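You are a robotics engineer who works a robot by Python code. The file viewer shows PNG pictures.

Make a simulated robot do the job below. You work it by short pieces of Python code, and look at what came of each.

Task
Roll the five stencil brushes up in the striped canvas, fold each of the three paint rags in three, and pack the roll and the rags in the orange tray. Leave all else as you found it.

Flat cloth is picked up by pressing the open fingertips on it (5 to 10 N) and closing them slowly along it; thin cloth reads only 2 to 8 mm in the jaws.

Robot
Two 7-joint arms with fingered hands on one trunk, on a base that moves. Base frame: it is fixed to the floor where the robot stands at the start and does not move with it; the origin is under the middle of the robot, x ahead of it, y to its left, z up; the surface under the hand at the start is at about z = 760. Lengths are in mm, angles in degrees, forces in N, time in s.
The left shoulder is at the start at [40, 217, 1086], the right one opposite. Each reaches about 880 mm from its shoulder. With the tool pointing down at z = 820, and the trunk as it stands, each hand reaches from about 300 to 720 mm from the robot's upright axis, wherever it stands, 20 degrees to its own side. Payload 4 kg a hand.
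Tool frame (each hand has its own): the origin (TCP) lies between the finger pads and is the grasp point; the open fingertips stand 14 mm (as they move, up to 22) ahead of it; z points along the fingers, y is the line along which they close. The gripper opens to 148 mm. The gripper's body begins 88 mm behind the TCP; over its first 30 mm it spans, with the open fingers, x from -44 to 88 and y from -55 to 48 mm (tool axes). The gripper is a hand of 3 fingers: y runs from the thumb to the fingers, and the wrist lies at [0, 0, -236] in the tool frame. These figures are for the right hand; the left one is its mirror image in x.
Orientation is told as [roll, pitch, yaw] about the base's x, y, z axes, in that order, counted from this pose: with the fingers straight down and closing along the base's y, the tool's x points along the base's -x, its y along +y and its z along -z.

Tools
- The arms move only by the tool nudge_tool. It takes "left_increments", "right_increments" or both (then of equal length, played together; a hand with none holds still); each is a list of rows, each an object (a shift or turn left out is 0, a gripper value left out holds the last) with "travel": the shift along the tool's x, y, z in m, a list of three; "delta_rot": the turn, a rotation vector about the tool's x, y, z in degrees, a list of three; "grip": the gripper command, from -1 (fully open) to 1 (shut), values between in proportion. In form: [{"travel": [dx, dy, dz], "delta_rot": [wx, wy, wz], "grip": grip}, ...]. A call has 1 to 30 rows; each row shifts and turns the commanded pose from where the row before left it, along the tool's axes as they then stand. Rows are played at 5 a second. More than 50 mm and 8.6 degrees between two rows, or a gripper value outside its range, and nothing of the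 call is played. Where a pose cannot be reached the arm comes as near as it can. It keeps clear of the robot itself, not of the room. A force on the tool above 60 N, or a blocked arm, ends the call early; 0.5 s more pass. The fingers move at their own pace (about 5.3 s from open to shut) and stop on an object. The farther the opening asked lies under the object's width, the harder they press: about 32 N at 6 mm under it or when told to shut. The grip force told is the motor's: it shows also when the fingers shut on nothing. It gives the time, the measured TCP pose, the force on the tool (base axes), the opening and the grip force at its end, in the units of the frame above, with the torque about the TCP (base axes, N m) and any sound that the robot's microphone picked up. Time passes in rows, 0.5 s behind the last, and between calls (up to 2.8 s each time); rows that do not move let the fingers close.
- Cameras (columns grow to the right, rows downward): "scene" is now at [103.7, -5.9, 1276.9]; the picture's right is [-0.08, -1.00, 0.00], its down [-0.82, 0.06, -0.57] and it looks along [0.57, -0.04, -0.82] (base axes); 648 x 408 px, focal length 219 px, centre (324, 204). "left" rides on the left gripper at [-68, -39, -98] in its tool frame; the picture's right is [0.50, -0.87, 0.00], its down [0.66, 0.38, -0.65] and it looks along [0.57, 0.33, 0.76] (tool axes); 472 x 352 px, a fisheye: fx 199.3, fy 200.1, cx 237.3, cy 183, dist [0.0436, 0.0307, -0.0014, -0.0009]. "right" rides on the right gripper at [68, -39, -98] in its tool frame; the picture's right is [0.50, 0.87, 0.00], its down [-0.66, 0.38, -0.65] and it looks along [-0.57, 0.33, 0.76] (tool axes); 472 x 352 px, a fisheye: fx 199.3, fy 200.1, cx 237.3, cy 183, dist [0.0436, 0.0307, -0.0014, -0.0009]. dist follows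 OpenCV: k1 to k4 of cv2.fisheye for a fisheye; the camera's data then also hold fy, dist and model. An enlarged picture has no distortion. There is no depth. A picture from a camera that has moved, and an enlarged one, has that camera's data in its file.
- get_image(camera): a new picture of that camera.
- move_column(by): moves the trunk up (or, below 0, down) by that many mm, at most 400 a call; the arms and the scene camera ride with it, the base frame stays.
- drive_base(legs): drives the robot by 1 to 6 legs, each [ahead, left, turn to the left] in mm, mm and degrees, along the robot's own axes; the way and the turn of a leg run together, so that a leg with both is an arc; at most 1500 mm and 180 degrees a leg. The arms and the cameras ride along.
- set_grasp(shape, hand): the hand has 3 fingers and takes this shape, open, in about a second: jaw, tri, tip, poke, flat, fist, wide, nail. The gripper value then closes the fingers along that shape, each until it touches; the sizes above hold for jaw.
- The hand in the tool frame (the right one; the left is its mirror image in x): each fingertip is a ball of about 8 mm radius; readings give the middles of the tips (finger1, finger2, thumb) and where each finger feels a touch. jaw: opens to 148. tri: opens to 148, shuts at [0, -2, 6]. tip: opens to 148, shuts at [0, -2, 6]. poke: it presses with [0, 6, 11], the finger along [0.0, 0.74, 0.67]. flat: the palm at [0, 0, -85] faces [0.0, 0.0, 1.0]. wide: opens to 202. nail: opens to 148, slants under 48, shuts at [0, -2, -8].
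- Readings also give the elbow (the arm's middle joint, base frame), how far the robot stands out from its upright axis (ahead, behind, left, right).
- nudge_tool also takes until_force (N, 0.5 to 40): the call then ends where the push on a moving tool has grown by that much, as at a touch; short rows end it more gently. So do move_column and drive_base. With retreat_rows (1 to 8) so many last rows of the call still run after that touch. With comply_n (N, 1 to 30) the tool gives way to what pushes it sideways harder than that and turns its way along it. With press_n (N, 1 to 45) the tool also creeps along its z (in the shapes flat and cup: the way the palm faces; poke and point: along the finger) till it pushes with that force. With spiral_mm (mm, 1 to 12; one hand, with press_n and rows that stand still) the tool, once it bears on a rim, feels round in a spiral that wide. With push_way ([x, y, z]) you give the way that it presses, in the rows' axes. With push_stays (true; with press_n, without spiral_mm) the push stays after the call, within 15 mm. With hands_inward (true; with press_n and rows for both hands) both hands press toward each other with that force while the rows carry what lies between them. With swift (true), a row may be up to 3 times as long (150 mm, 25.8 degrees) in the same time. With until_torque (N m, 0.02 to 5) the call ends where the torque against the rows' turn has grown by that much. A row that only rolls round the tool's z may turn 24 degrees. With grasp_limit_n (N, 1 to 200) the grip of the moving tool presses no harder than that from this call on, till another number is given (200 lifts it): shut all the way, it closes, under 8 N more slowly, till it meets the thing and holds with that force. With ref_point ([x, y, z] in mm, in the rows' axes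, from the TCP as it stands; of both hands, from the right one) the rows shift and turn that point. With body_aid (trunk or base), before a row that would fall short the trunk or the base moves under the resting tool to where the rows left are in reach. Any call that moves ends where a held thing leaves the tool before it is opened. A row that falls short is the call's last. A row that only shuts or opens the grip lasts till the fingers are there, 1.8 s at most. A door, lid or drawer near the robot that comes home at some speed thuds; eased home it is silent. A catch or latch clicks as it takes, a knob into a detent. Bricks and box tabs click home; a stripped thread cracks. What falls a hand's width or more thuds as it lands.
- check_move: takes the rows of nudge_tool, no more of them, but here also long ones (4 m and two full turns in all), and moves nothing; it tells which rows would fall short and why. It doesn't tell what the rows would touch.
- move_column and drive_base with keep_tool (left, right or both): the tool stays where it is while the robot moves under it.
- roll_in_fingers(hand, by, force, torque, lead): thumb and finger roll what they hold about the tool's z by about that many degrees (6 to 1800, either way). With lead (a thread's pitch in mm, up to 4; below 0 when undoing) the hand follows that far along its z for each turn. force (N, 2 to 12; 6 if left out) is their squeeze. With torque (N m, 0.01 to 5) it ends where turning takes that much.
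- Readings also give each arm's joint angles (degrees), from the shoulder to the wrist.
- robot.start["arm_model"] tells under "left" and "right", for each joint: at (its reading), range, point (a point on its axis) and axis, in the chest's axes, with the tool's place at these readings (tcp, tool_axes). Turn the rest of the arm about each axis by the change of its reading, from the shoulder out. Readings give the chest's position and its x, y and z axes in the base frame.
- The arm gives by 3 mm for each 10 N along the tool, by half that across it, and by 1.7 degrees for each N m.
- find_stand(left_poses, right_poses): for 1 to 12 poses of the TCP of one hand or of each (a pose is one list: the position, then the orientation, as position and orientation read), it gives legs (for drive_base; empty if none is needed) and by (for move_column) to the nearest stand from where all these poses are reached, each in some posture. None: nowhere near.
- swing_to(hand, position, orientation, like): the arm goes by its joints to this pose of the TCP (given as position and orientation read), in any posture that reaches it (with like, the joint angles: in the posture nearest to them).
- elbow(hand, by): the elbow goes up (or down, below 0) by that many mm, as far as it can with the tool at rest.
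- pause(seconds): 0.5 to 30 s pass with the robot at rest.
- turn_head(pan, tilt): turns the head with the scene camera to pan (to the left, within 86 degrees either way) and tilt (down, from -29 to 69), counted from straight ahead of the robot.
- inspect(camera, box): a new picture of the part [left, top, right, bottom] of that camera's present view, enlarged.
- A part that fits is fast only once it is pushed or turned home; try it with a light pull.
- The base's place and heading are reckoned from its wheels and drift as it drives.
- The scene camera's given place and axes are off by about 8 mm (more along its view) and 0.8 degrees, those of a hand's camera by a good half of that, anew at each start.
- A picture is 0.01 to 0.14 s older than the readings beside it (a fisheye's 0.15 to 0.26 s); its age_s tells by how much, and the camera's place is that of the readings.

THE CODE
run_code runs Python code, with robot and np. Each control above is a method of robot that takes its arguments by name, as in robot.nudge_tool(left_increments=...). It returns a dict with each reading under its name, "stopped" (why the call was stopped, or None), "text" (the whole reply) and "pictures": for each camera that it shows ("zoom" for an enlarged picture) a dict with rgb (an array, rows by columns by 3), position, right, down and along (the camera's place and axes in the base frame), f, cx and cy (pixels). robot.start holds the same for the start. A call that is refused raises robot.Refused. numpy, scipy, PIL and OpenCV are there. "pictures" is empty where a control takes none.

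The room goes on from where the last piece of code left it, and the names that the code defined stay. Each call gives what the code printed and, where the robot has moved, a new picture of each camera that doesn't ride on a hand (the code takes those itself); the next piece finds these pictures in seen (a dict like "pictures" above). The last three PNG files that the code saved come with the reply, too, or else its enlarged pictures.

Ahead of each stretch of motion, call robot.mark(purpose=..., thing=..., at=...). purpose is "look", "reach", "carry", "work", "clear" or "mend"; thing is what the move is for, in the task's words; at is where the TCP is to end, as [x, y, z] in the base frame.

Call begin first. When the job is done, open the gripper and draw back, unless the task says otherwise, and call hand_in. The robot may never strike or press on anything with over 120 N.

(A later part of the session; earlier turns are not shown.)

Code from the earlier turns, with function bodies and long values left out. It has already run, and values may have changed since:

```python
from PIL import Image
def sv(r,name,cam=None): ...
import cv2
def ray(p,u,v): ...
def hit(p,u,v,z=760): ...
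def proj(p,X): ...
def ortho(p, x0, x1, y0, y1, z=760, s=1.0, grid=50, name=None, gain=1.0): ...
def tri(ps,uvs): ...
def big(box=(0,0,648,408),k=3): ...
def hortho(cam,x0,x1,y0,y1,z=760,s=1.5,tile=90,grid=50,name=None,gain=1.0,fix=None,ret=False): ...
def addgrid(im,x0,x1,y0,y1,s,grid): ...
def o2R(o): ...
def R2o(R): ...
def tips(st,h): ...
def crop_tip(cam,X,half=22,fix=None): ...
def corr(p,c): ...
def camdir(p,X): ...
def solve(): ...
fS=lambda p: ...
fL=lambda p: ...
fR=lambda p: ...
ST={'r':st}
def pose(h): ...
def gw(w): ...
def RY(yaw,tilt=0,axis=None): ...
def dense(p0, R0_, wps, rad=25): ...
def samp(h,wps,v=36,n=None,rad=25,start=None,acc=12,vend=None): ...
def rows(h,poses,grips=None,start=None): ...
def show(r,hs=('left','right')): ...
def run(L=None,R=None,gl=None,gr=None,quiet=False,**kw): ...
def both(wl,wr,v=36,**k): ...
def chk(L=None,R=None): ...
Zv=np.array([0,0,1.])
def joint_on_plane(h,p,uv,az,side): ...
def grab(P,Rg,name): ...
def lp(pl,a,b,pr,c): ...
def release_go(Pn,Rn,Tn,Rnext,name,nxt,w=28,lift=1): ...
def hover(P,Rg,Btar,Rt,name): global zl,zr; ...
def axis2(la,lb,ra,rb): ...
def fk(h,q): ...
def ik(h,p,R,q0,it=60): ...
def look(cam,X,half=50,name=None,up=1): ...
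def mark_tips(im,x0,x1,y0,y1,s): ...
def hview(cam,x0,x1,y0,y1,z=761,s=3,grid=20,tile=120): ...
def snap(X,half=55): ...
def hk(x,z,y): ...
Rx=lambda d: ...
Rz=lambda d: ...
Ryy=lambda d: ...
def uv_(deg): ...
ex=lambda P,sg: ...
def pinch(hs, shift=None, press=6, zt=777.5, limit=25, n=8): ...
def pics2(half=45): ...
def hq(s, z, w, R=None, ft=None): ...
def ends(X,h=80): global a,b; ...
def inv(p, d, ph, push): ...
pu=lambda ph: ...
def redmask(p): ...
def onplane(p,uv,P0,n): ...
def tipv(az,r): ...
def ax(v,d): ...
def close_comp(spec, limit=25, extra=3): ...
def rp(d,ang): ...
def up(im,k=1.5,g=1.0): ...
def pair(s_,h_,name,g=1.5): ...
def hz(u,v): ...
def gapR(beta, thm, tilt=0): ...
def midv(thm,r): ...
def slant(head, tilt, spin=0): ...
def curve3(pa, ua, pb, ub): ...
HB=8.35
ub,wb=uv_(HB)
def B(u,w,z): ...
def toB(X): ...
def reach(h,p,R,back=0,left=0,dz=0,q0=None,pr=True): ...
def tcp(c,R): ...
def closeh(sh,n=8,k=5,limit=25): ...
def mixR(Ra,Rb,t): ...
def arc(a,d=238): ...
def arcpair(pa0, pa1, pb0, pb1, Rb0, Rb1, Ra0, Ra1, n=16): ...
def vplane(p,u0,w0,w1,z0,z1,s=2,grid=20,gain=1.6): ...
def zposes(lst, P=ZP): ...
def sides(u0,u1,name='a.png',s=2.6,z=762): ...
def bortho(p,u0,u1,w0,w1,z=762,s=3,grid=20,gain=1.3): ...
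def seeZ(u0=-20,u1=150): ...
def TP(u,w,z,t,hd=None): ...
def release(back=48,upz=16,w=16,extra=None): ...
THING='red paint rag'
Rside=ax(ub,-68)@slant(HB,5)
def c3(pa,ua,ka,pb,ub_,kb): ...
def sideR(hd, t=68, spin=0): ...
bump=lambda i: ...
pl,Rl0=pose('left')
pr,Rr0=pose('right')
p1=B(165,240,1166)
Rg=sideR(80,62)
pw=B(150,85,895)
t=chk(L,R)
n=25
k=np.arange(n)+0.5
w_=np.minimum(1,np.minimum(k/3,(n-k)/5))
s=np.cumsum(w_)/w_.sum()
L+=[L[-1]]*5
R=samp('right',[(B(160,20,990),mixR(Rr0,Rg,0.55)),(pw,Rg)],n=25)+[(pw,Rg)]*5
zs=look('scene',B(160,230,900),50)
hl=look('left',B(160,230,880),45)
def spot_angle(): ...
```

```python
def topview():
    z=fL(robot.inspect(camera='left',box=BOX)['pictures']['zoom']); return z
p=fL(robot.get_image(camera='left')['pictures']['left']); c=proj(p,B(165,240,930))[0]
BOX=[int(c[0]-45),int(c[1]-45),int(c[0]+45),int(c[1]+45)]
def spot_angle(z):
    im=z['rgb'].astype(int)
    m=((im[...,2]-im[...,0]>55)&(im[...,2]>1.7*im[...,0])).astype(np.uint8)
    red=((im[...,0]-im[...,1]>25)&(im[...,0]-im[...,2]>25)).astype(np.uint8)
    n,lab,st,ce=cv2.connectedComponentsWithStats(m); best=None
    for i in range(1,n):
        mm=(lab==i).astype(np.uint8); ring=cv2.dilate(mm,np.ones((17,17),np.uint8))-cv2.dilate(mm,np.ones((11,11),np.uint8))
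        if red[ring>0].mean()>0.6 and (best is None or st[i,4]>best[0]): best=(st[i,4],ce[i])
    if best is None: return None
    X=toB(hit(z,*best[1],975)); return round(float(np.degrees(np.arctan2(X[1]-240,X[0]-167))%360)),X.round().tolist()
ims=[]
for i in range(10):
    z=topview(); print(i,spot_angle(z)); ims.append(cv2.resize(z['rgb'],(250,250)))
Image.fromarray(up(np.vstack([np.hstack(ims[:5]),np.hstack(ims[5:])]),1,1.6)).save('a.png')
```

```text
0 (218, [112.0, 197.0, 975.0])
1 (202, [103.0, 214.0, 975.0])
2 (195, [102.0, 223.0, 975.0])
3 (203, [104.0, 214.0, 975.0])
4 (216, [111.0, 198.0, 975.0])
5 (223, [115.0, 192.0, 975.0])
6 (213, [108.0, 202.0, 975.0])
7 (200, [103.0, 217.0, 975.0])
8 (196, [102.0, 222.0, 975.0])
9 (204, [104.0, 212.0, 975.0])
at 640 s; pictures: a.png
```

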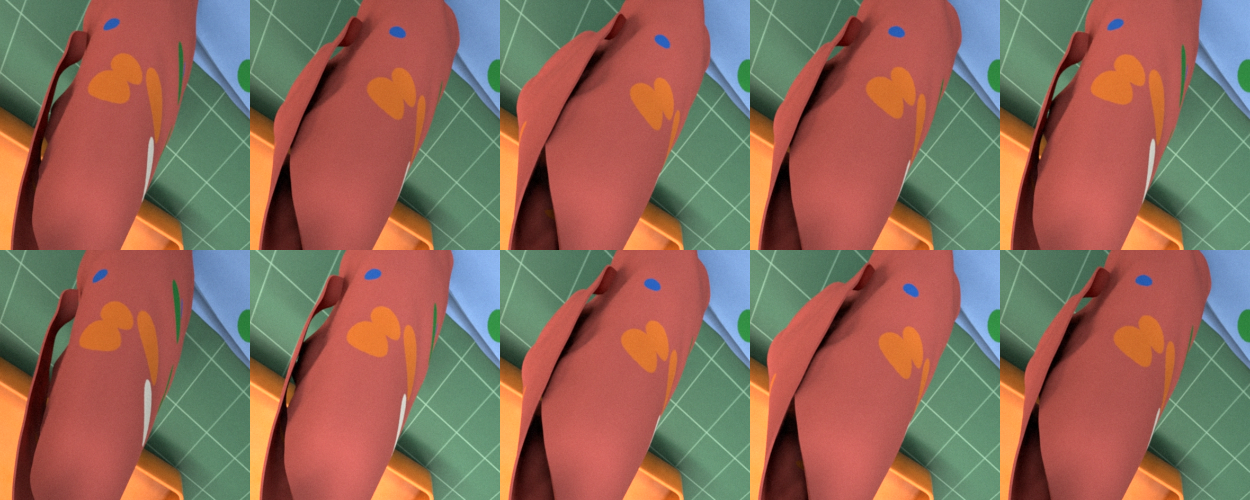

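```python
pl,Rl0=pose('left')
p2=pl-40*Zv; Rt=ax(Rl0[:,2],-15)@Rl0
L=samp('left',[(p2,Rl0)],n=4); L+=samp('left',[(p2,Rt)],n=5,start=L[-1])+[(p2,Rt)]*2
prev=None
for i in range(12):
    a_=spot_angle(topview())
    if a_ is None: continue
    print(a_[0],end=' ')
    if prev is not None and a_[0]>prev and 200<=a_[0]<=213: break
    prev=a_[0]
r=run(L=L)
zs=look('scene',B(150,205,880),30); hl=look('left',B(150,205,880),36); hr=look('right',B(150,205,880),70)
Image.fromarray(up(zs['rgb'],1.8,2.1)).save('a.png'); Image.fromarray(up(hl['rgb'],1.6,1.7)).save('b.png'); Image.fromarray(up(hr['rgb'],1.8,1.6)).save('c.png')
```

```text
193 202 left [425.2, 500.2, 1127.9] [14.9, 3.1, -92.9] F [-0.2, -0.9, -0.8] w 0.0 gf 3.0 tips [[-12.2, -9.6, 5.8], [-10.4, 6.4, -0.5], [0.4, 0.0, 4.6]]
 t 647.8 stopped None {'left_mean force': [-0.43, -0.59, -0.66], 'right_mean force': [-1.33, -3.33, 0.71], "left joints allow a turn about the tool's z of": [350.0, 0.0]}
at 651 s; pictures: scene, a.png, b.png, c.png
```

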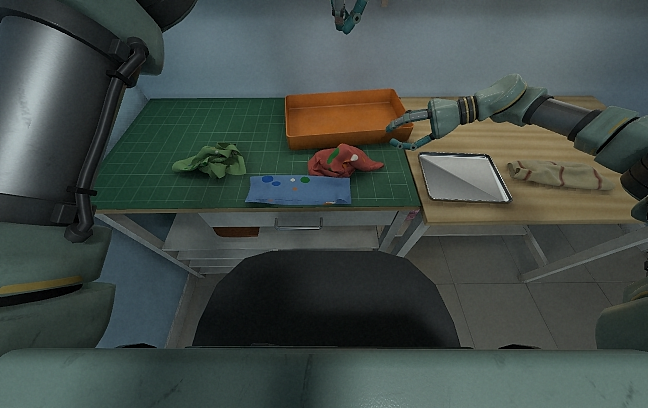

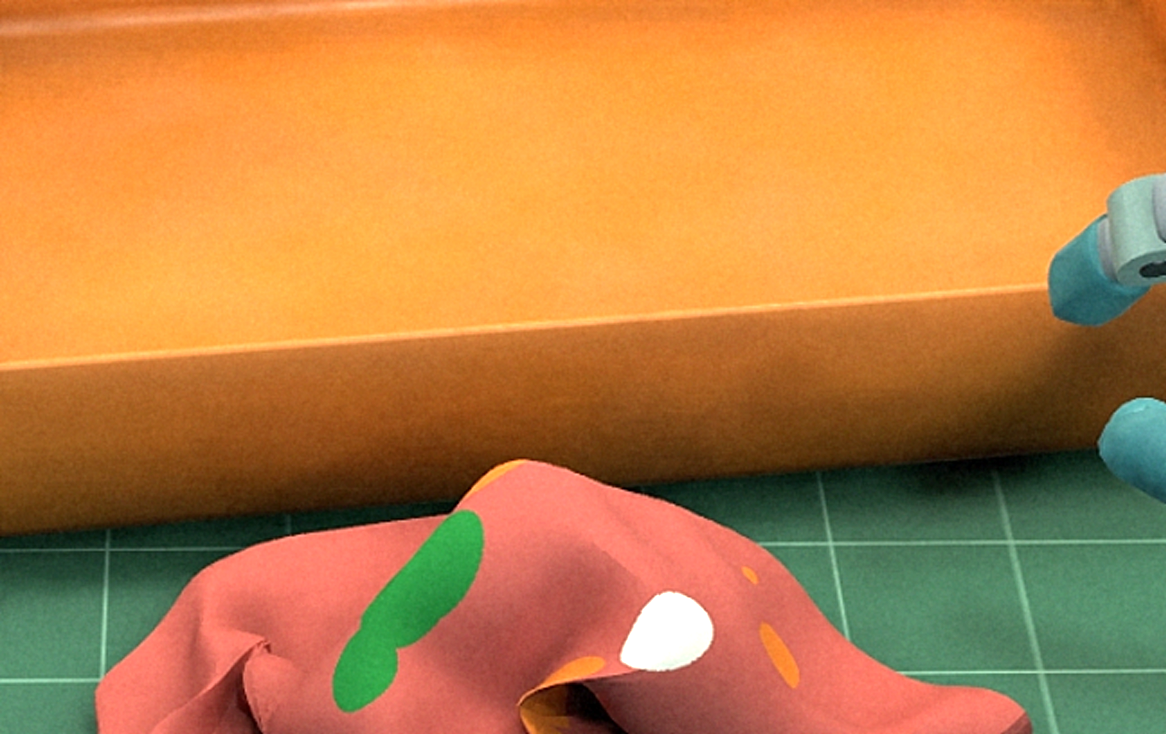

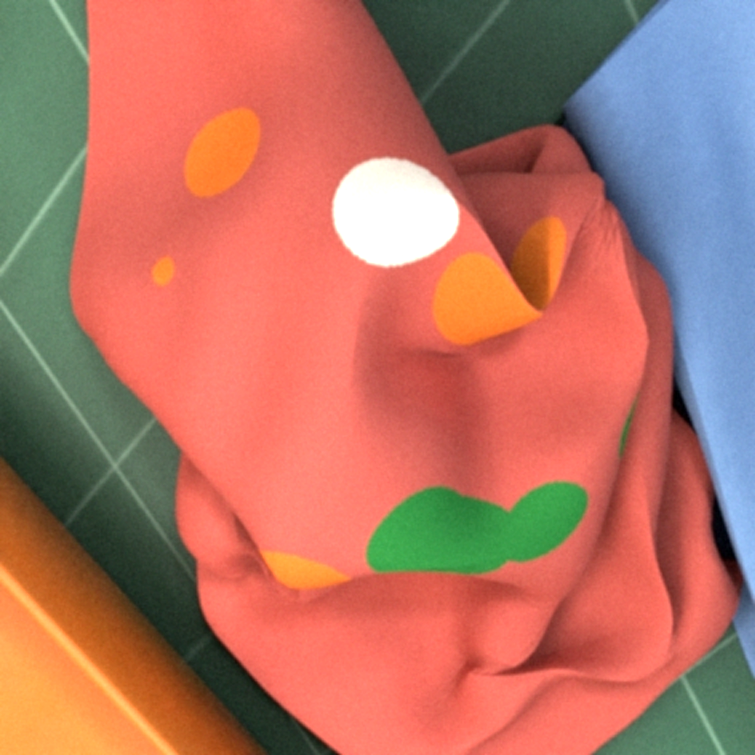

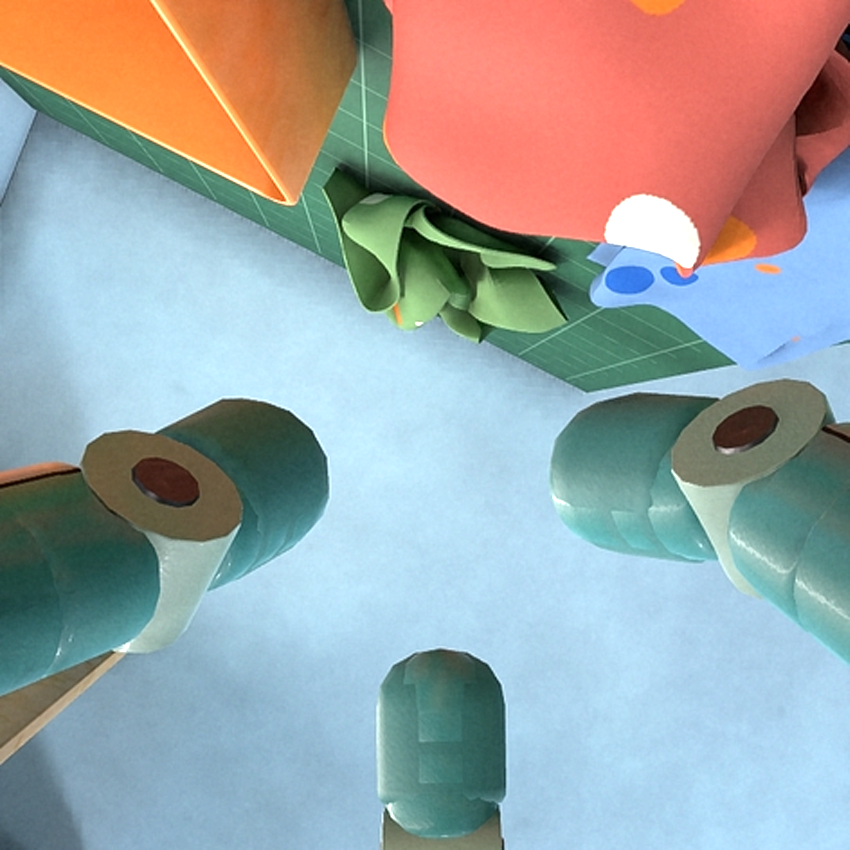

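```python
zs=look('scene',B(150,205,775),32); hl=look('left',B(160,205,775),58); hr=look('right',B(150,140,775),70)
Image.fromarray(up(zs['rgb'],2,1.7)).save('a.png'); Image.fromarray(bortho(hl,60,260,70,340,z=772,s=4,gain=1.4)).save('b.png'); Image.fromarray(up(hr['rgb'],1.8,1.3)).save('c.png')
print(ST['r']['text'])
```

```text
time_s: 647.8
left_position: [425.2, 500.2, 1127.9]
left_orientation: [14.9, 3.1, -92.9]
left_contact_force: [-0.2, -0.9, -0.8]
left_mean force: [-0.43, -0.59, -0.66]
left_wrist_torque: [0.16, -0.04, 0.04]
left_width: 0.0
left_gripper_force: 3.0
left_shape: jaw
left_fingertips: [[-12.2, -9.6, 5.8], [-10.4, 6.4, -0.5], [0.4, 0.0, 4.6]]
left_joint angles: [115.8, -3.4, -82.1, 46.6, -133.4, 128.3, 174.0]
left_elbow: [162.0, 660.0, 1249.0]
right_position: [432.9, 344.5, 894.7]
right_orientation: [0.0, -61.9, 88.6]
right_contact_force: [-1.2, -3.3, 0.9]
right_mean force: [-1.33, -3.33, 0.71]
right_wrist_torque: [0.22, -0.09, -0.15]
right_width: 33.2
right_gripper_force: 0.1
right_shape: jaw
right_fingertips: [[21.4, 11.3, 5.5], [-21.4, 11.8, 5.9], [-0.2, -24.8, 5.5]]
right_joint angles: [84.8, 50.6, -95.9, 76.3, -45.5, 63.3, -9.7]
right_elbow: [179.0, 11.0, 1061.0]
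left joints allow a turn about the tool's z of: [350.0, 0.0]
trunk travel left (down, up): [-256.0, 250.0]
robot x, y, heading: [-177.8, 448.7, 7.9]
stands out: [650.0, 280.0, 280.0, 550.0]
chest position: [-171.6, 445.4, 1086.2]
chest axes: [[0.9908, 0.1351, -0.005], [-0.1351, 0.9908, 0.0019], [0.0052, -0.0012, 1.0]]
head pan, tilt: [-0.1, 56.0]
at 651 s; pictures: a.png, b.png, c.png
```

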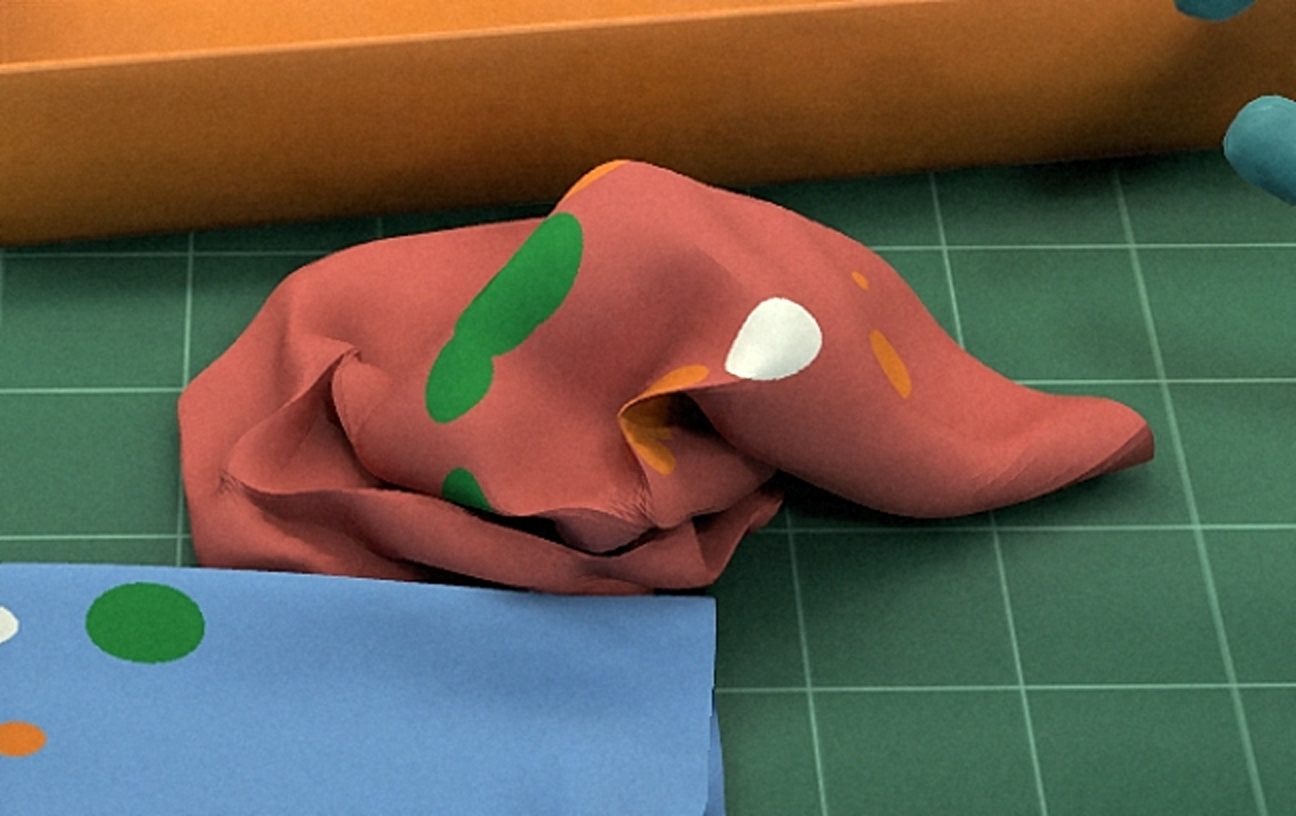

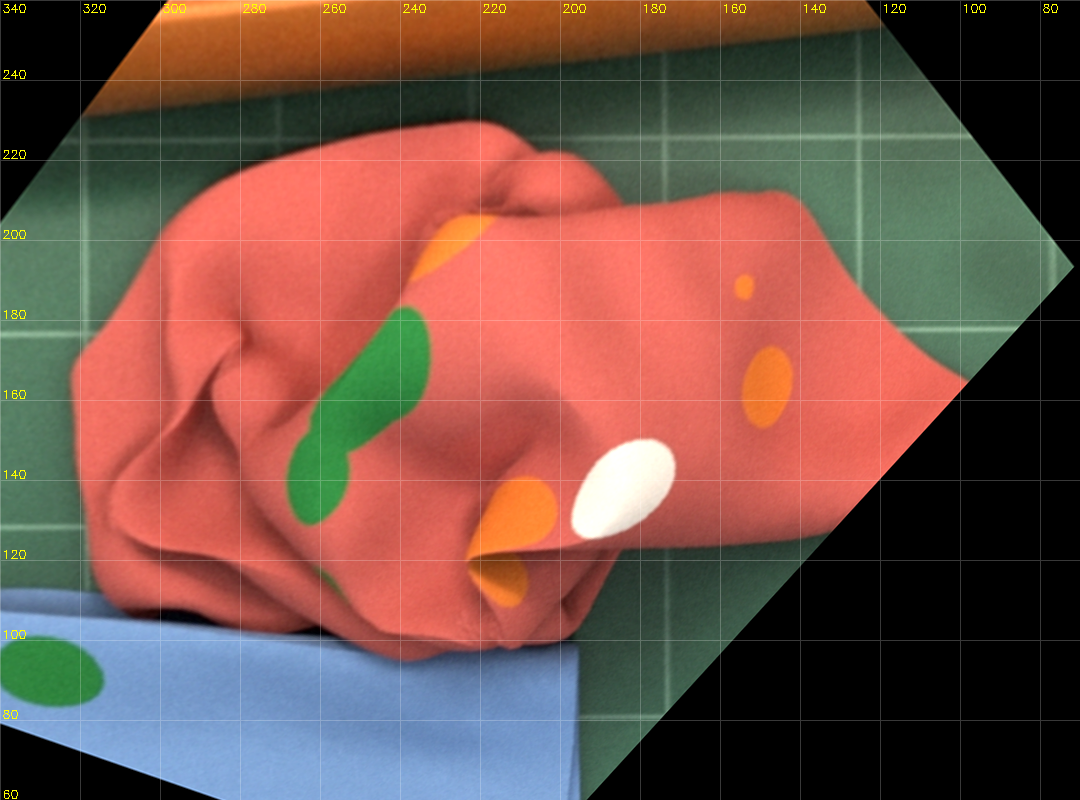

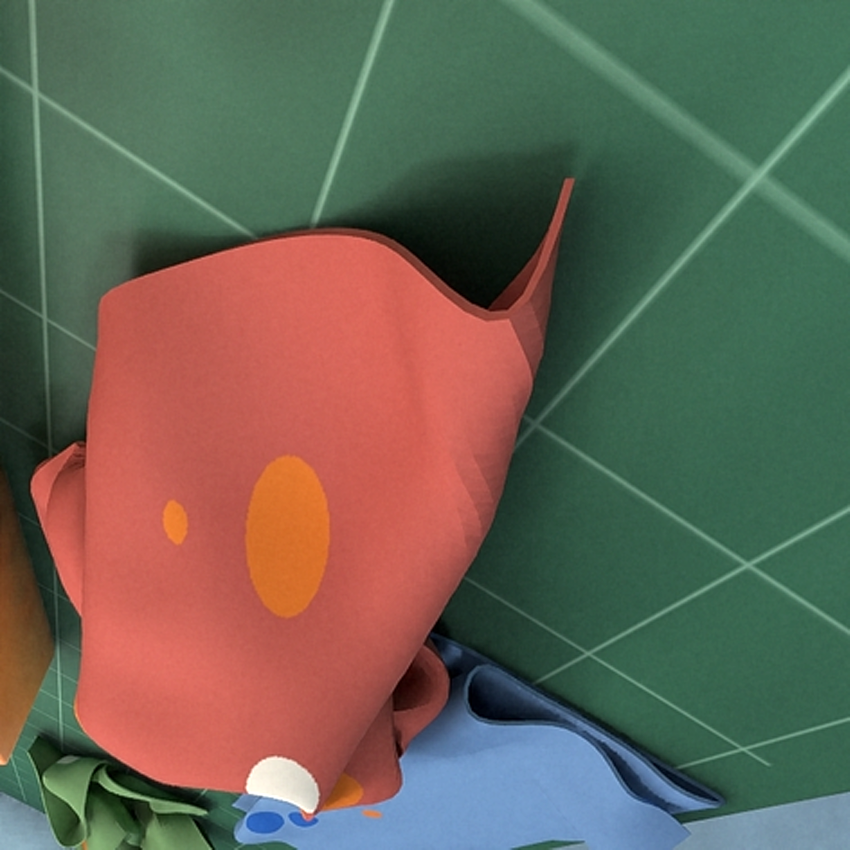

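```python
zs=look('scene',B(150,105,775),13); hr=look('right',B(155,100,772),42)
Image.fromarray(up(zs['rgb'],1.8,1.8)).save('a.png'); Image.fromarray(up(hr['rgb'],1.8,1.5)).save('b.png')
```

```text
at 651 s; pictures: a.png, b.png
```

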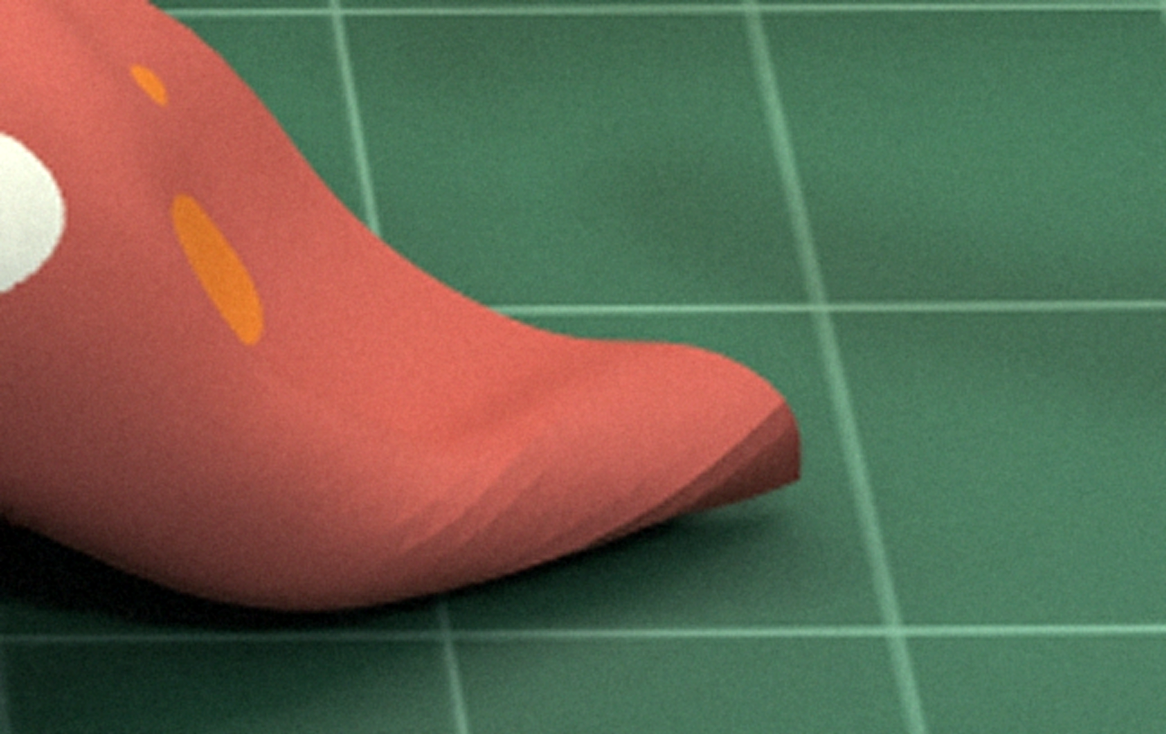

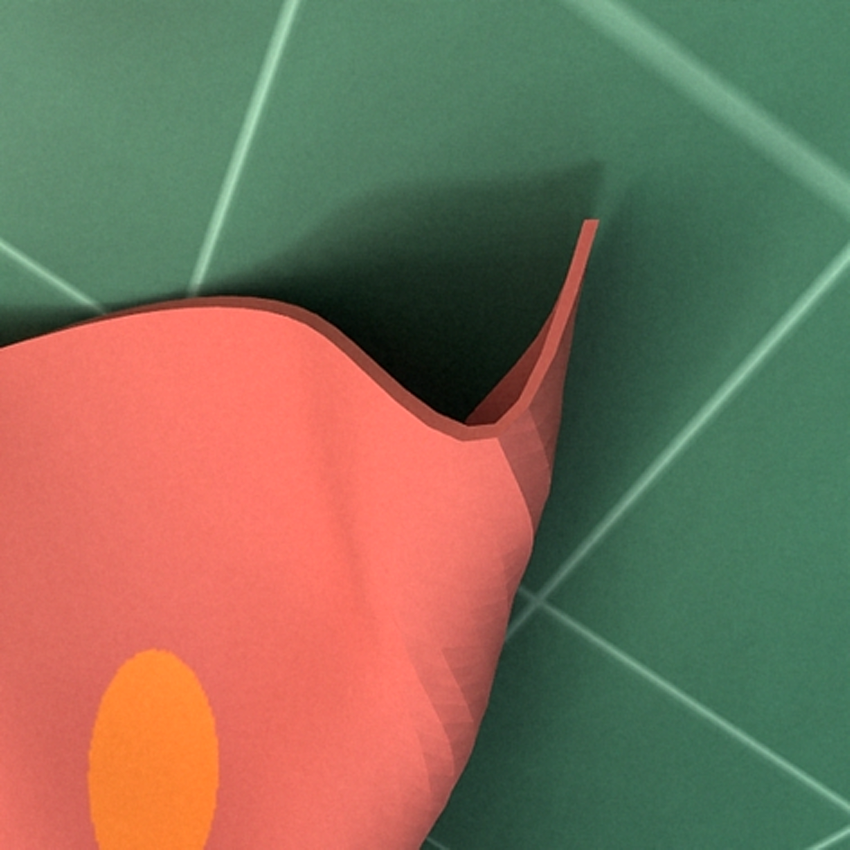

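```python
Cc,e=tri([zs,hr],[(800/1.8,478/1.8),(591/1.8,220/1.8)]); print('C',toB(Cc).round(1),e)
Ea=c3(zs,[(801,440),(785,403),(745,365),(700,347),(640,340),(560,333),(480,305),(400,255),(330,190)],1.8,hr,[(591,220),(560,320),(522,403),(497,432),(465,432),(420,410),(370,365),(320,318),(270,302),(200,300),(100,318),(0,347)],1.8)
Ed=c3(zs,[(760,493),(720,505)],1.8,hr,[(591,220),(555,305),(520,360),(470,418)],1.8)
for hd in (90,105,120):
  for t_ in (40,50):
    for sp in (120,-120):
        R_=slant(HB+hd,t_,sp); th=R_@tipv(-90,20)
        q,ep,er=reach('right',B(150,80,785),R_,pr=False); print(hd,t_,sp,'thumb',round(th@ub),round(th[2]),round(ep,1),q.round())
```

```text
C [146.6  81.3 764. ] [array([-3. , -4.6]), array([ 8.3, -4. ])]
[[147.0, 82.0, 769.0], [145.0, 85.0, 776.0], [150.0, 89.0, 777.0], [155.0, 93.0, 774.0], [161.0, 98.0, 770.0], [167.0, 105.0, 765.0], [175.0, 112.0, 762.0], [183.0, 120.0, 762.0], [192.0, 128.0, 763.0]]
[[147.0, 85.0, 761.0], [146.0, 89.0, 759.0]]
90 40 120 thumb 17 -11 0.0 [  88.   38. -113.   64.  -55.   68.   15.]
90 40 -120 thumb -17 -11 0.0 [ 100.   30. -144.   64.  -20.   61.  118.]
90 50 120 thumb 17 -12 0.0 [  82.   39. -107.   59.  -49.   73.    4.]
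90 50 -120 thumb -17 -12 0.0 [  92.   34. -133.   59.  -22.   69.  112.]
105 40 120 thumb 18 -11 0.0 [  87.   30. -114.   47.  -59.   89.  -10.]
105 40 -120 thumb -16 -11 0.0 [  92.   27. -130.   47.  -42.   85.  105.]
105 50 120 thumb 17 -12 0.0 [  81.   27. -110.   33.  -57.  102.  -24.]
105 50 -120 thumb -16 -12 0.0 [  84.   25. -122.   33.  -45.  101.   94.]
120 40 120 thumb 17 -11 0.5 [  82.   14. -121.   13.  -69.  122.  -47.]
120 40 -120 thumb -13 -11 0.5 [  82.   13. -124.   12.  -65.  122.   72.]
120 50 120 thumb 16 -12 13.0 [  79.   15. -112.   11.  -73.  128.  -52.]
120 50 -120 thumb -14 -12 13.0 [  80.   15. -123.   11.  -62.  127.   68.]
at 651 s; pictures: none, as the robot has not moved
```

```python
Rr=slant(HB+102,48,120); hv=uv_(HB+102)[0]
gr_=B(153.5,100,769.4)-Rr@tipv(-90,19); pr_=gr_-36*hv+4*Zv
pl,Rl0=pose('left'); pr,Rr0=pose('right')
Rmid=ax(Rl0[:,2],100)@Rl0
wl=[(B(150,330,1070),Rmid),(B(135,400,980),mixR(Rmid,Rside,0.6)),(B(135,400,905),Rside)]
wr=[(pr_-15*hv+35*Zv,mixR(Rr0,Rr,0.8)),(pr_,Rr)]
L,R=both(wl,wr,v=32)
print(len(L),np.array([toB(gr_+Rr@tipv(a_,19)) for a_ in (30,150,-90)]).round(1)); t=chk(L,R)
if 'every row' in t:
    robot.mark(purpose='mend',thing=THING,at=[float(x) for x in gr_])
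    r=run(L,R,gl=gw(30),gr=gw(22))
    zs=look('scene',B(150,90,775),16); hr=look('right',B(150,88,772),55)
    Image.fromarray(up(zs['rgb'],1.6,1.8)).save('a.png'); Image.fromarray(up(hr['rgb'],1.6,1.5)).save('b.png')
    print((proj(hr,np.vstack([Cc,Ea[:5]]))*1.6).round().tolist())
```

```text
32 [[121.3  93.2 769.4]
 [133.4 115.2 790.6]
 [153.5 100.  769.4]]
Traceback (most recent call last):
  File "code180", line 8, in <module>
    print(len(L),np.array([toB(gr_+Rr@tipv(a_,19)) for a_ in (30,150,-90)]).round(1)); t=chk(L,R)
                                                                                         ~~~^^^^^
  File "code9", line 68, in chk
    t=robot.check_move(**a)['text']; print(t); return t
      ~~~~~~~~~~~~~~~~^^^^^
Refused: the rows must be a list of 1 to 30 entries
at 651 s; pictures: none, as the robot has not moved
```

```python
L,R=both(wl,wr,v=37)
print(len(L)); t=chk(L,R)
if 'every row' in t:
    robot.mark(purpose='mend',thing=THING,at=[float(x) for x in gr_])
    r=run(L,R,gl=gw(30),gr=gw(22))
    zs=look('scene',B(150,90,775),16); hr=look('right',B(150,88,772),55)
    Image.fromarray(up(zs['rgb'],1.6,1.8)).save('a.png'); Image.fromarray(up(hr['rgb'],1.6,1.5)).save('b.png')
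    print((proj(hr,np.vstack([Cc,Ea[:5]]))*1.6).round().tolist())
```

```text
29
every row is in reach
left fingertips at the last pose, as now bent (base frame): [[382.0, 656.0, 893.0], [366.0, 656.0, 896.0], [374.0, 650.0, 903.0]]
right fingertips at the last pose, as now bent (base frame): [[413.0, 312.0, 771.0], [424.0, 342.0, 798.0], [452.0, 326.0, 771.0]]
left [372.1, 653.9, 904.7] [-4.3, 68.2, 99.2] F [-0.9, -0.6, -4.4] w 29.4 gf 0.1 tips [[-20.9, 11.2, 5.8], [20.4, 12.0, 5.7], [0.3, -23.5, 6.5]]
right [431.3, 322.2, 784.7] [28.8, -40.4, 69.7] F [-1.6, -2.1, -0.3] w 23.2 gf 0.0 tips [[16.7, 9.4, 4.0], [-15.9, 10.2, 5.8], [-0.5, -18.7, 6.4]]
 t 658.3 stopped None {"left joints allow a turn about the tool's z of": [170.0, -220.0], "right joints allow a turn about the tool's z of": [200.0, -160.0]}
[[429.0, 322.0], [428.0, 362.0], [435.0, 429.0], [393.0, 443.0], [345.0, 423.0], [296.0, 389.0]]
at 658 s; pictures: scene, a.png, b.png
```

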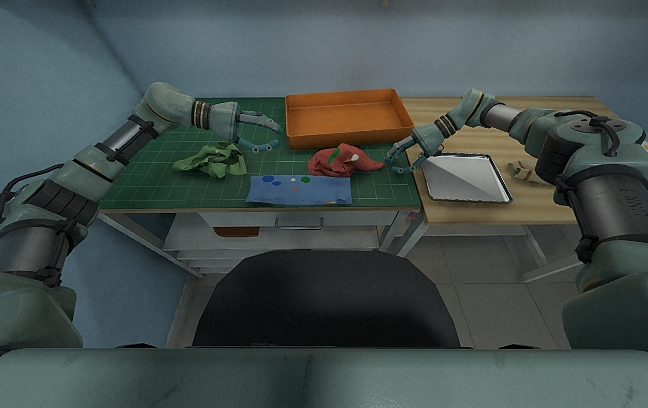

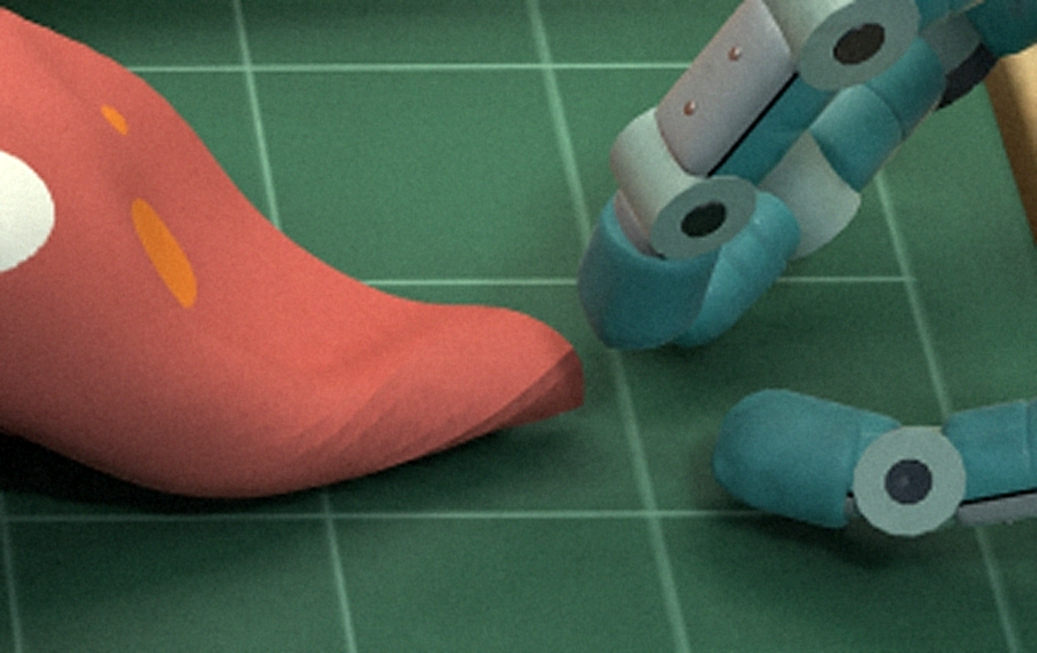

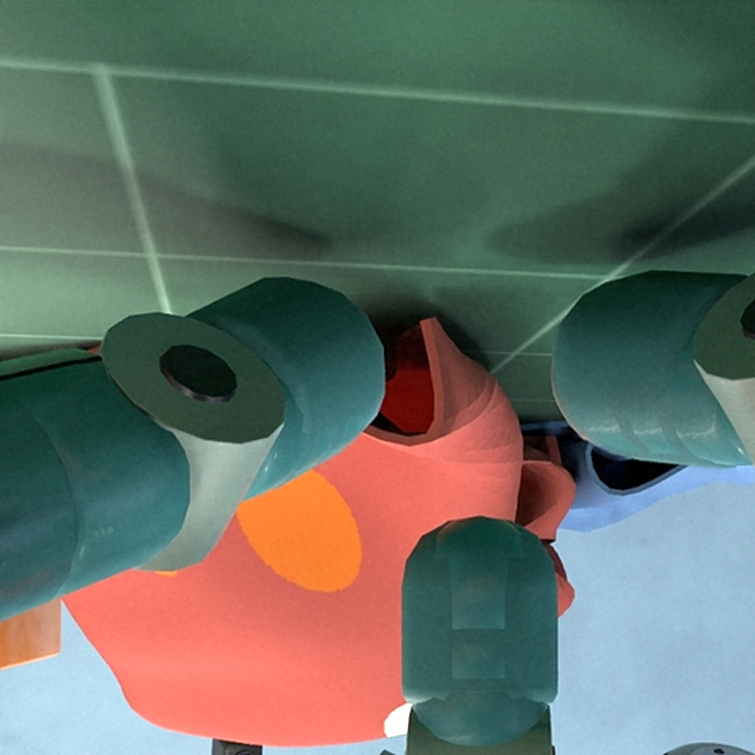

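```python
print(toB(hr['position']).round(1), np.array([toB(x) for x in tips(ST['r'],'right')]).round(1))
z4=look('scene',np.array(hr['position']),26); Image.fromarray(up(z4['rgb'],1.6,1.6)).save('a.png'); print(proj(z4,hr['position'])[0]*1.6)
print([toB(x).round() for x in [(325,228,772),(520,228,772)]])
```

```text
[169.2 -62.9 793.6] [[129.6  55.9 774.7]
 [140.5  79.2 794.9]
 [161.4  65.1 773.9]]
[525.59264616 328.0777135 ]
[array([ 26., -15., 772.]), array([219., -43., 772.])]
at 658 s; pictures: a.png
```

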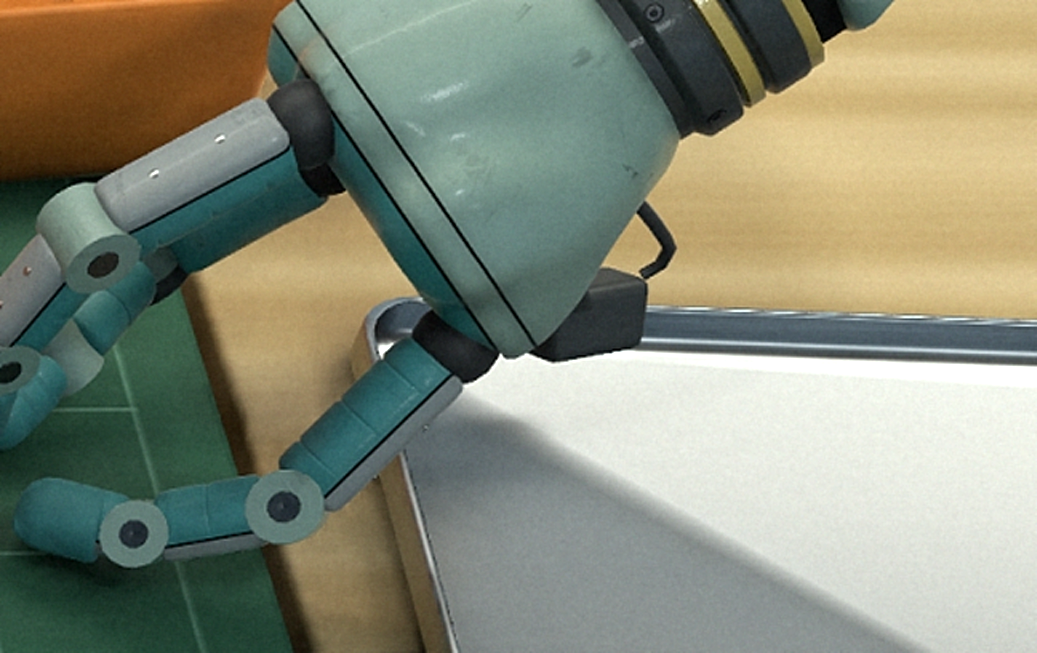

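```python
Rr=slant(HB+102,43,120)
thv=np.array(ST['r']['right_fingertips'][2])
def TH(u,w,z): return (B(u,w,z)-Rr@thv,Rr)
R=samp('right',[TH(156,78,770),TH(154,90,769.3),TH(151.5,104,769.3)],v=6,acc=3,rad=6)
r=run(R=R,until_force=5)
print(np.array([toB(x) for x in tips(r,'right')]).round(1))
zs=look('scene',B(150,95,775),16); hr=look('right',pose('right')[0],60)
Image.fromarray(up(zs['rgb'],1.6,1.8)).save('a.png'); Image.fromarray(up(hr['rgb'],1.6,1.5)).save('b.png')
```

```text
right [414.5, 359.6, 780.7] [25.4, -35.9, 71.8] F [-1.7, -2.7, 0.8] w 22.4 gf 0.0 tips [[16.7, 9.4, 4.0], [-15.9, 10.2, 5.8], [0.1, -18.5, 6.4]]
 t 661.0 stopped None {'right_touch': [None, None, [5.7, -20.2, 15.2]], "right joints allow a turn about the tool's z of": [190.0, -170.0]}
[[118.5  94.5 771.2]
 [129.3 119.5 789.3]
 [149.8 103.1 769.5]]
at 661 s; pictures: scene, a.png, b.png
```

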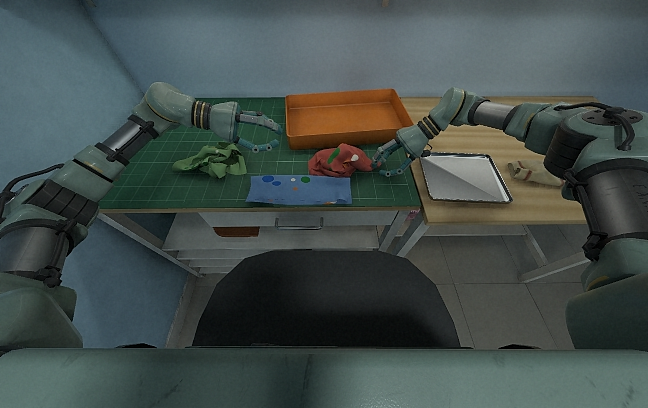

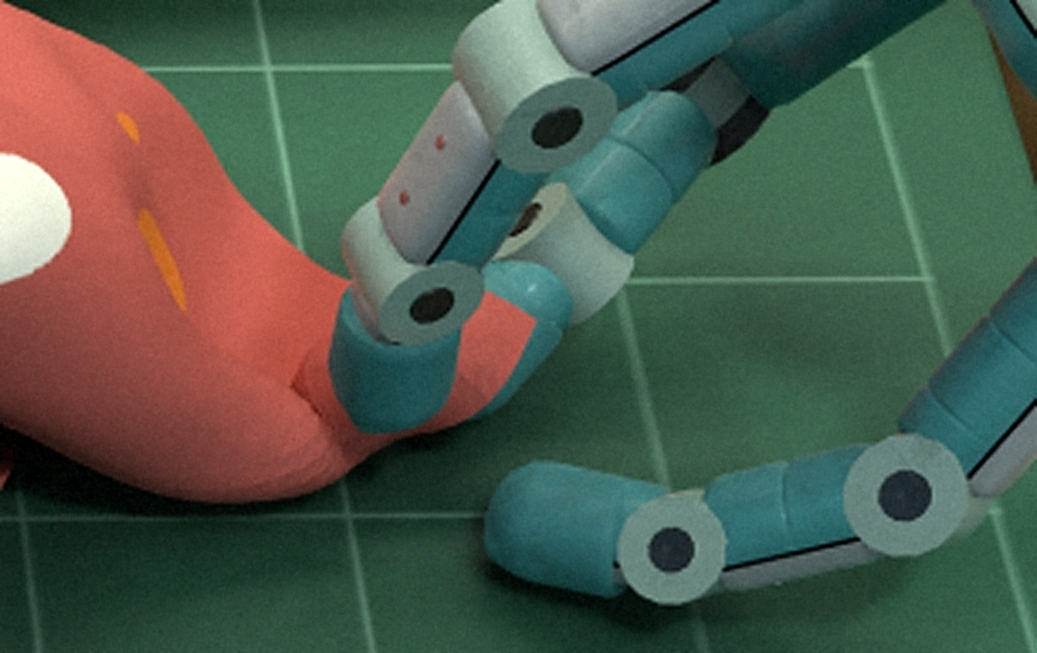

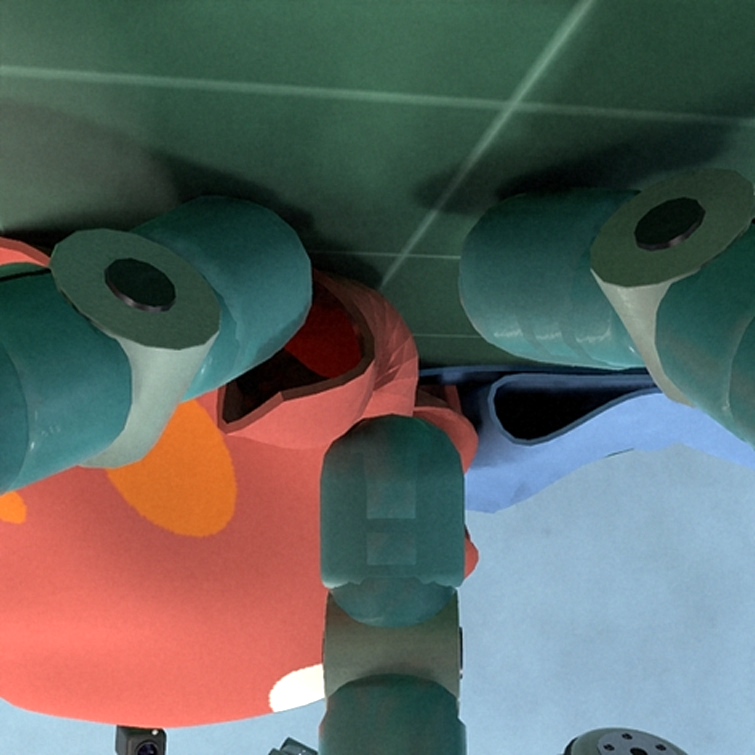

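```python
pr,Rr0=pose('right')
X,e=tri([zs,hr],[(535/1.6,318/1.6),(280/1.6,393/1.6)]); print('tip',toB(X).round(1),e,'tool',((X-pr)@Rr0).round(1))
hl=look('left',B(145,105,775),14); Image.fromarray(up(hl['rgb'],1.5,1.6)).save('c.png')
E=c3(zs,[(520,360),(498,395),(470,420),(430,432)],1.6,hr,[(280,393),(330,380),(365,365),(372,345),(350,305),(312,272)],1.6); print(((E-pr)@Rr0).round())
E=c3(zs,[(510,302),(487,290)],1.6,hr,[(280,393),(250,415),(222,432),(218,385)],1.6); print(((E-pr)@Rr0).round())
```

```text
tip [146.   95.2 782.3] [array([-0.2, -0.2]), array([ 0.4, -0.3])] tool [ -0.3 -11.9  -7.6]
[[139.0, 98.0, 780.0], [136.0, 101.0, 776.0], [137.0, 104.0, 771.0], [136.0, 110.0, 769.0]]
[[ 1. -6. -3.]
 [ 3. -3.  2.]
 [ 3. -6.  8.]
 [ 0. -5. 13.]]
[[148.0, 99.0, 784.0], [150.0, 102.0, 784.0]]
[[ -4. -13.  -6.]
 [ -8. -13.  -5.]]
at 661 s; pictures: c.png
```

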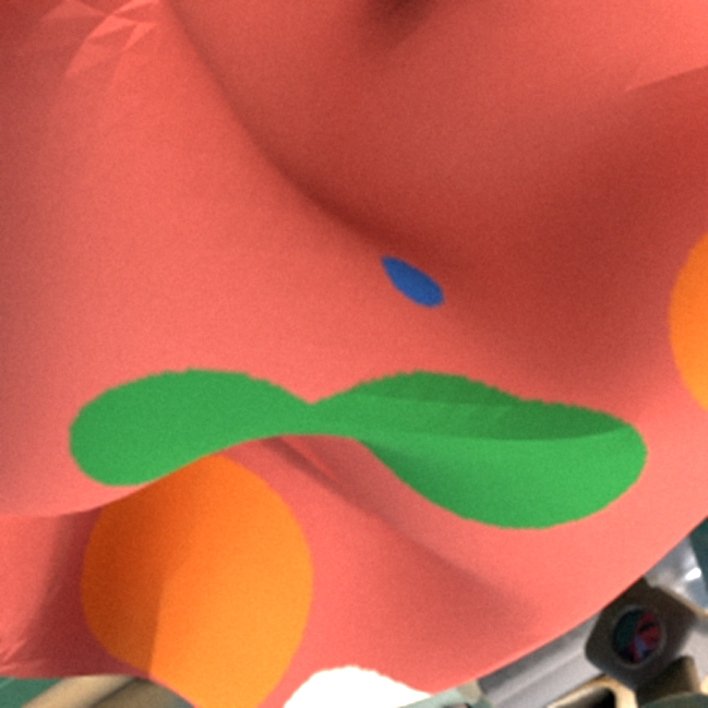

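```python
pr,Rr0=pose('right')
R=samp('right',[(pr+10*hv+1.0*ub+2.0*Zv,Rr0)],n=3)
r=run(R=R,quiet=True)
zs=look('scene',B(145,105,775),16); hr=look('right',pose('right')[0],60)
Image.fromarray(up(zs['rgb'],1.6,1.8)).save('a.png'); Image.fromarray(up(hr['rgb'],1.6,1.5)).save('b.png')
```

```text
at 662 s; pictures: scene, a.png, b.png
```

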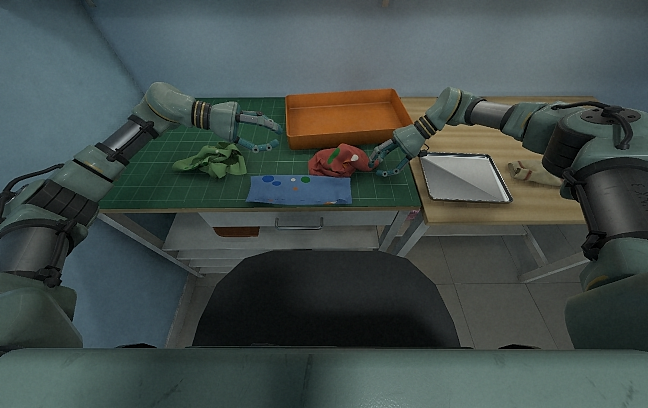

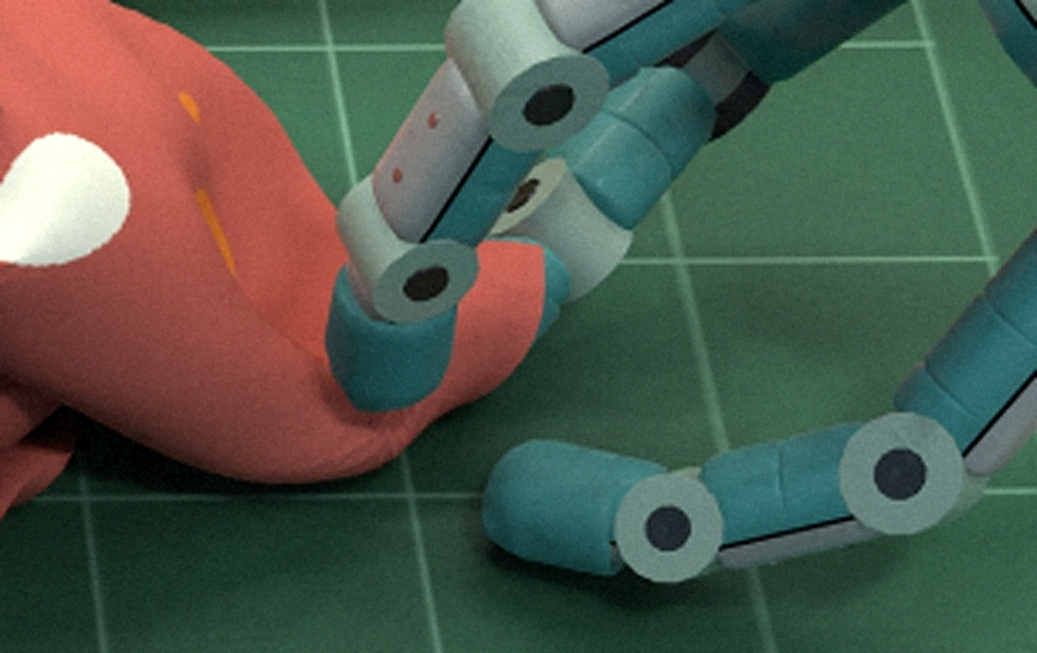

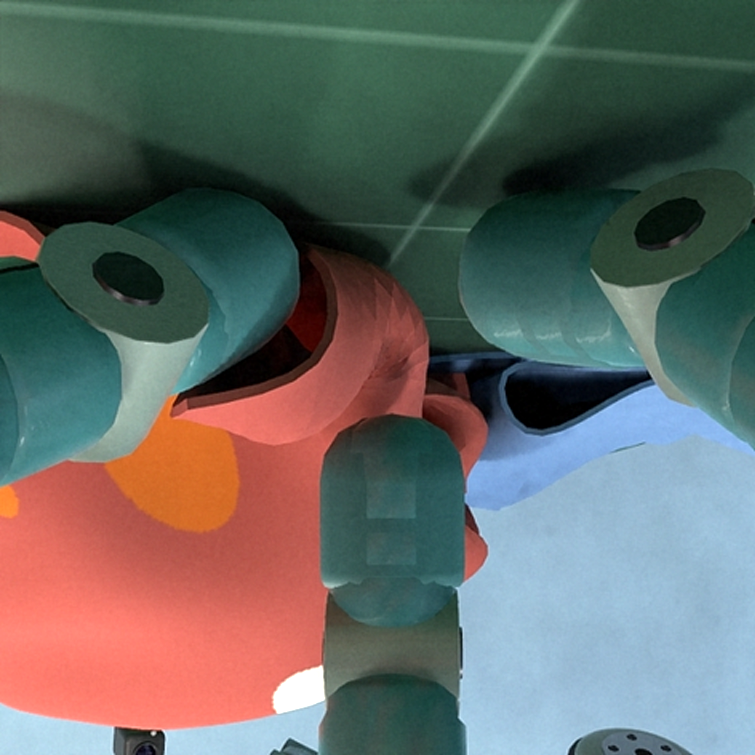

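```python
r=closeh({'right':3*ub+2*hv+1*Zv},n=7,k=3,limit=25)
hr=look('right',pose('right')[0],60); Image.fromarray(up(hr['rgb'],1.4,1.5)).save('b.png')
pr,Rr0=pose('right')
def Rv(az,t=12): R_=slant(HB,t); return ax(R_[:,2],-az)@R_
wr=[(B(146,100,830),mixR(Rr0,Rv(10),0.5)),(B(150,95,920),Rv(70)),(B(152,100,1010),Rv(140)),(B(152,105,1070),Rv(165)),(B(152,110,1160),Rv(165))]
R=samp('right',wr,v=37,acc=10,vend=2); print(len(R)); t=chk(R=R[:30])
```

```text
right [414.6, 371.3, 783.5] [25.4, -36.0, 71.9] F [-10.2, -2.9, 10.4] w 0.0 gf 24.9 tips [[0.9, 4.0, 5.4], [-6.8, 4.3, 7.6], [0.3, -6.3, 6.6]]
 t 664.2 stopped None {'left_mean force': [-0.78, -0.69, -4.11], 'right_mean force': [-2.05, -1.86, -1.24], "right joints allow a turn about the tool's z of": [180.0, -170.0]}
34
every row is in reach
right fingertips at the last pose, as now bent (base frame): [[437.0, 372.0, 1113.0], [436.0, 362.0, 1111.0], [427.0, 371.0, 1109.0]]
at 664 s; pictures: scene, b.png
```

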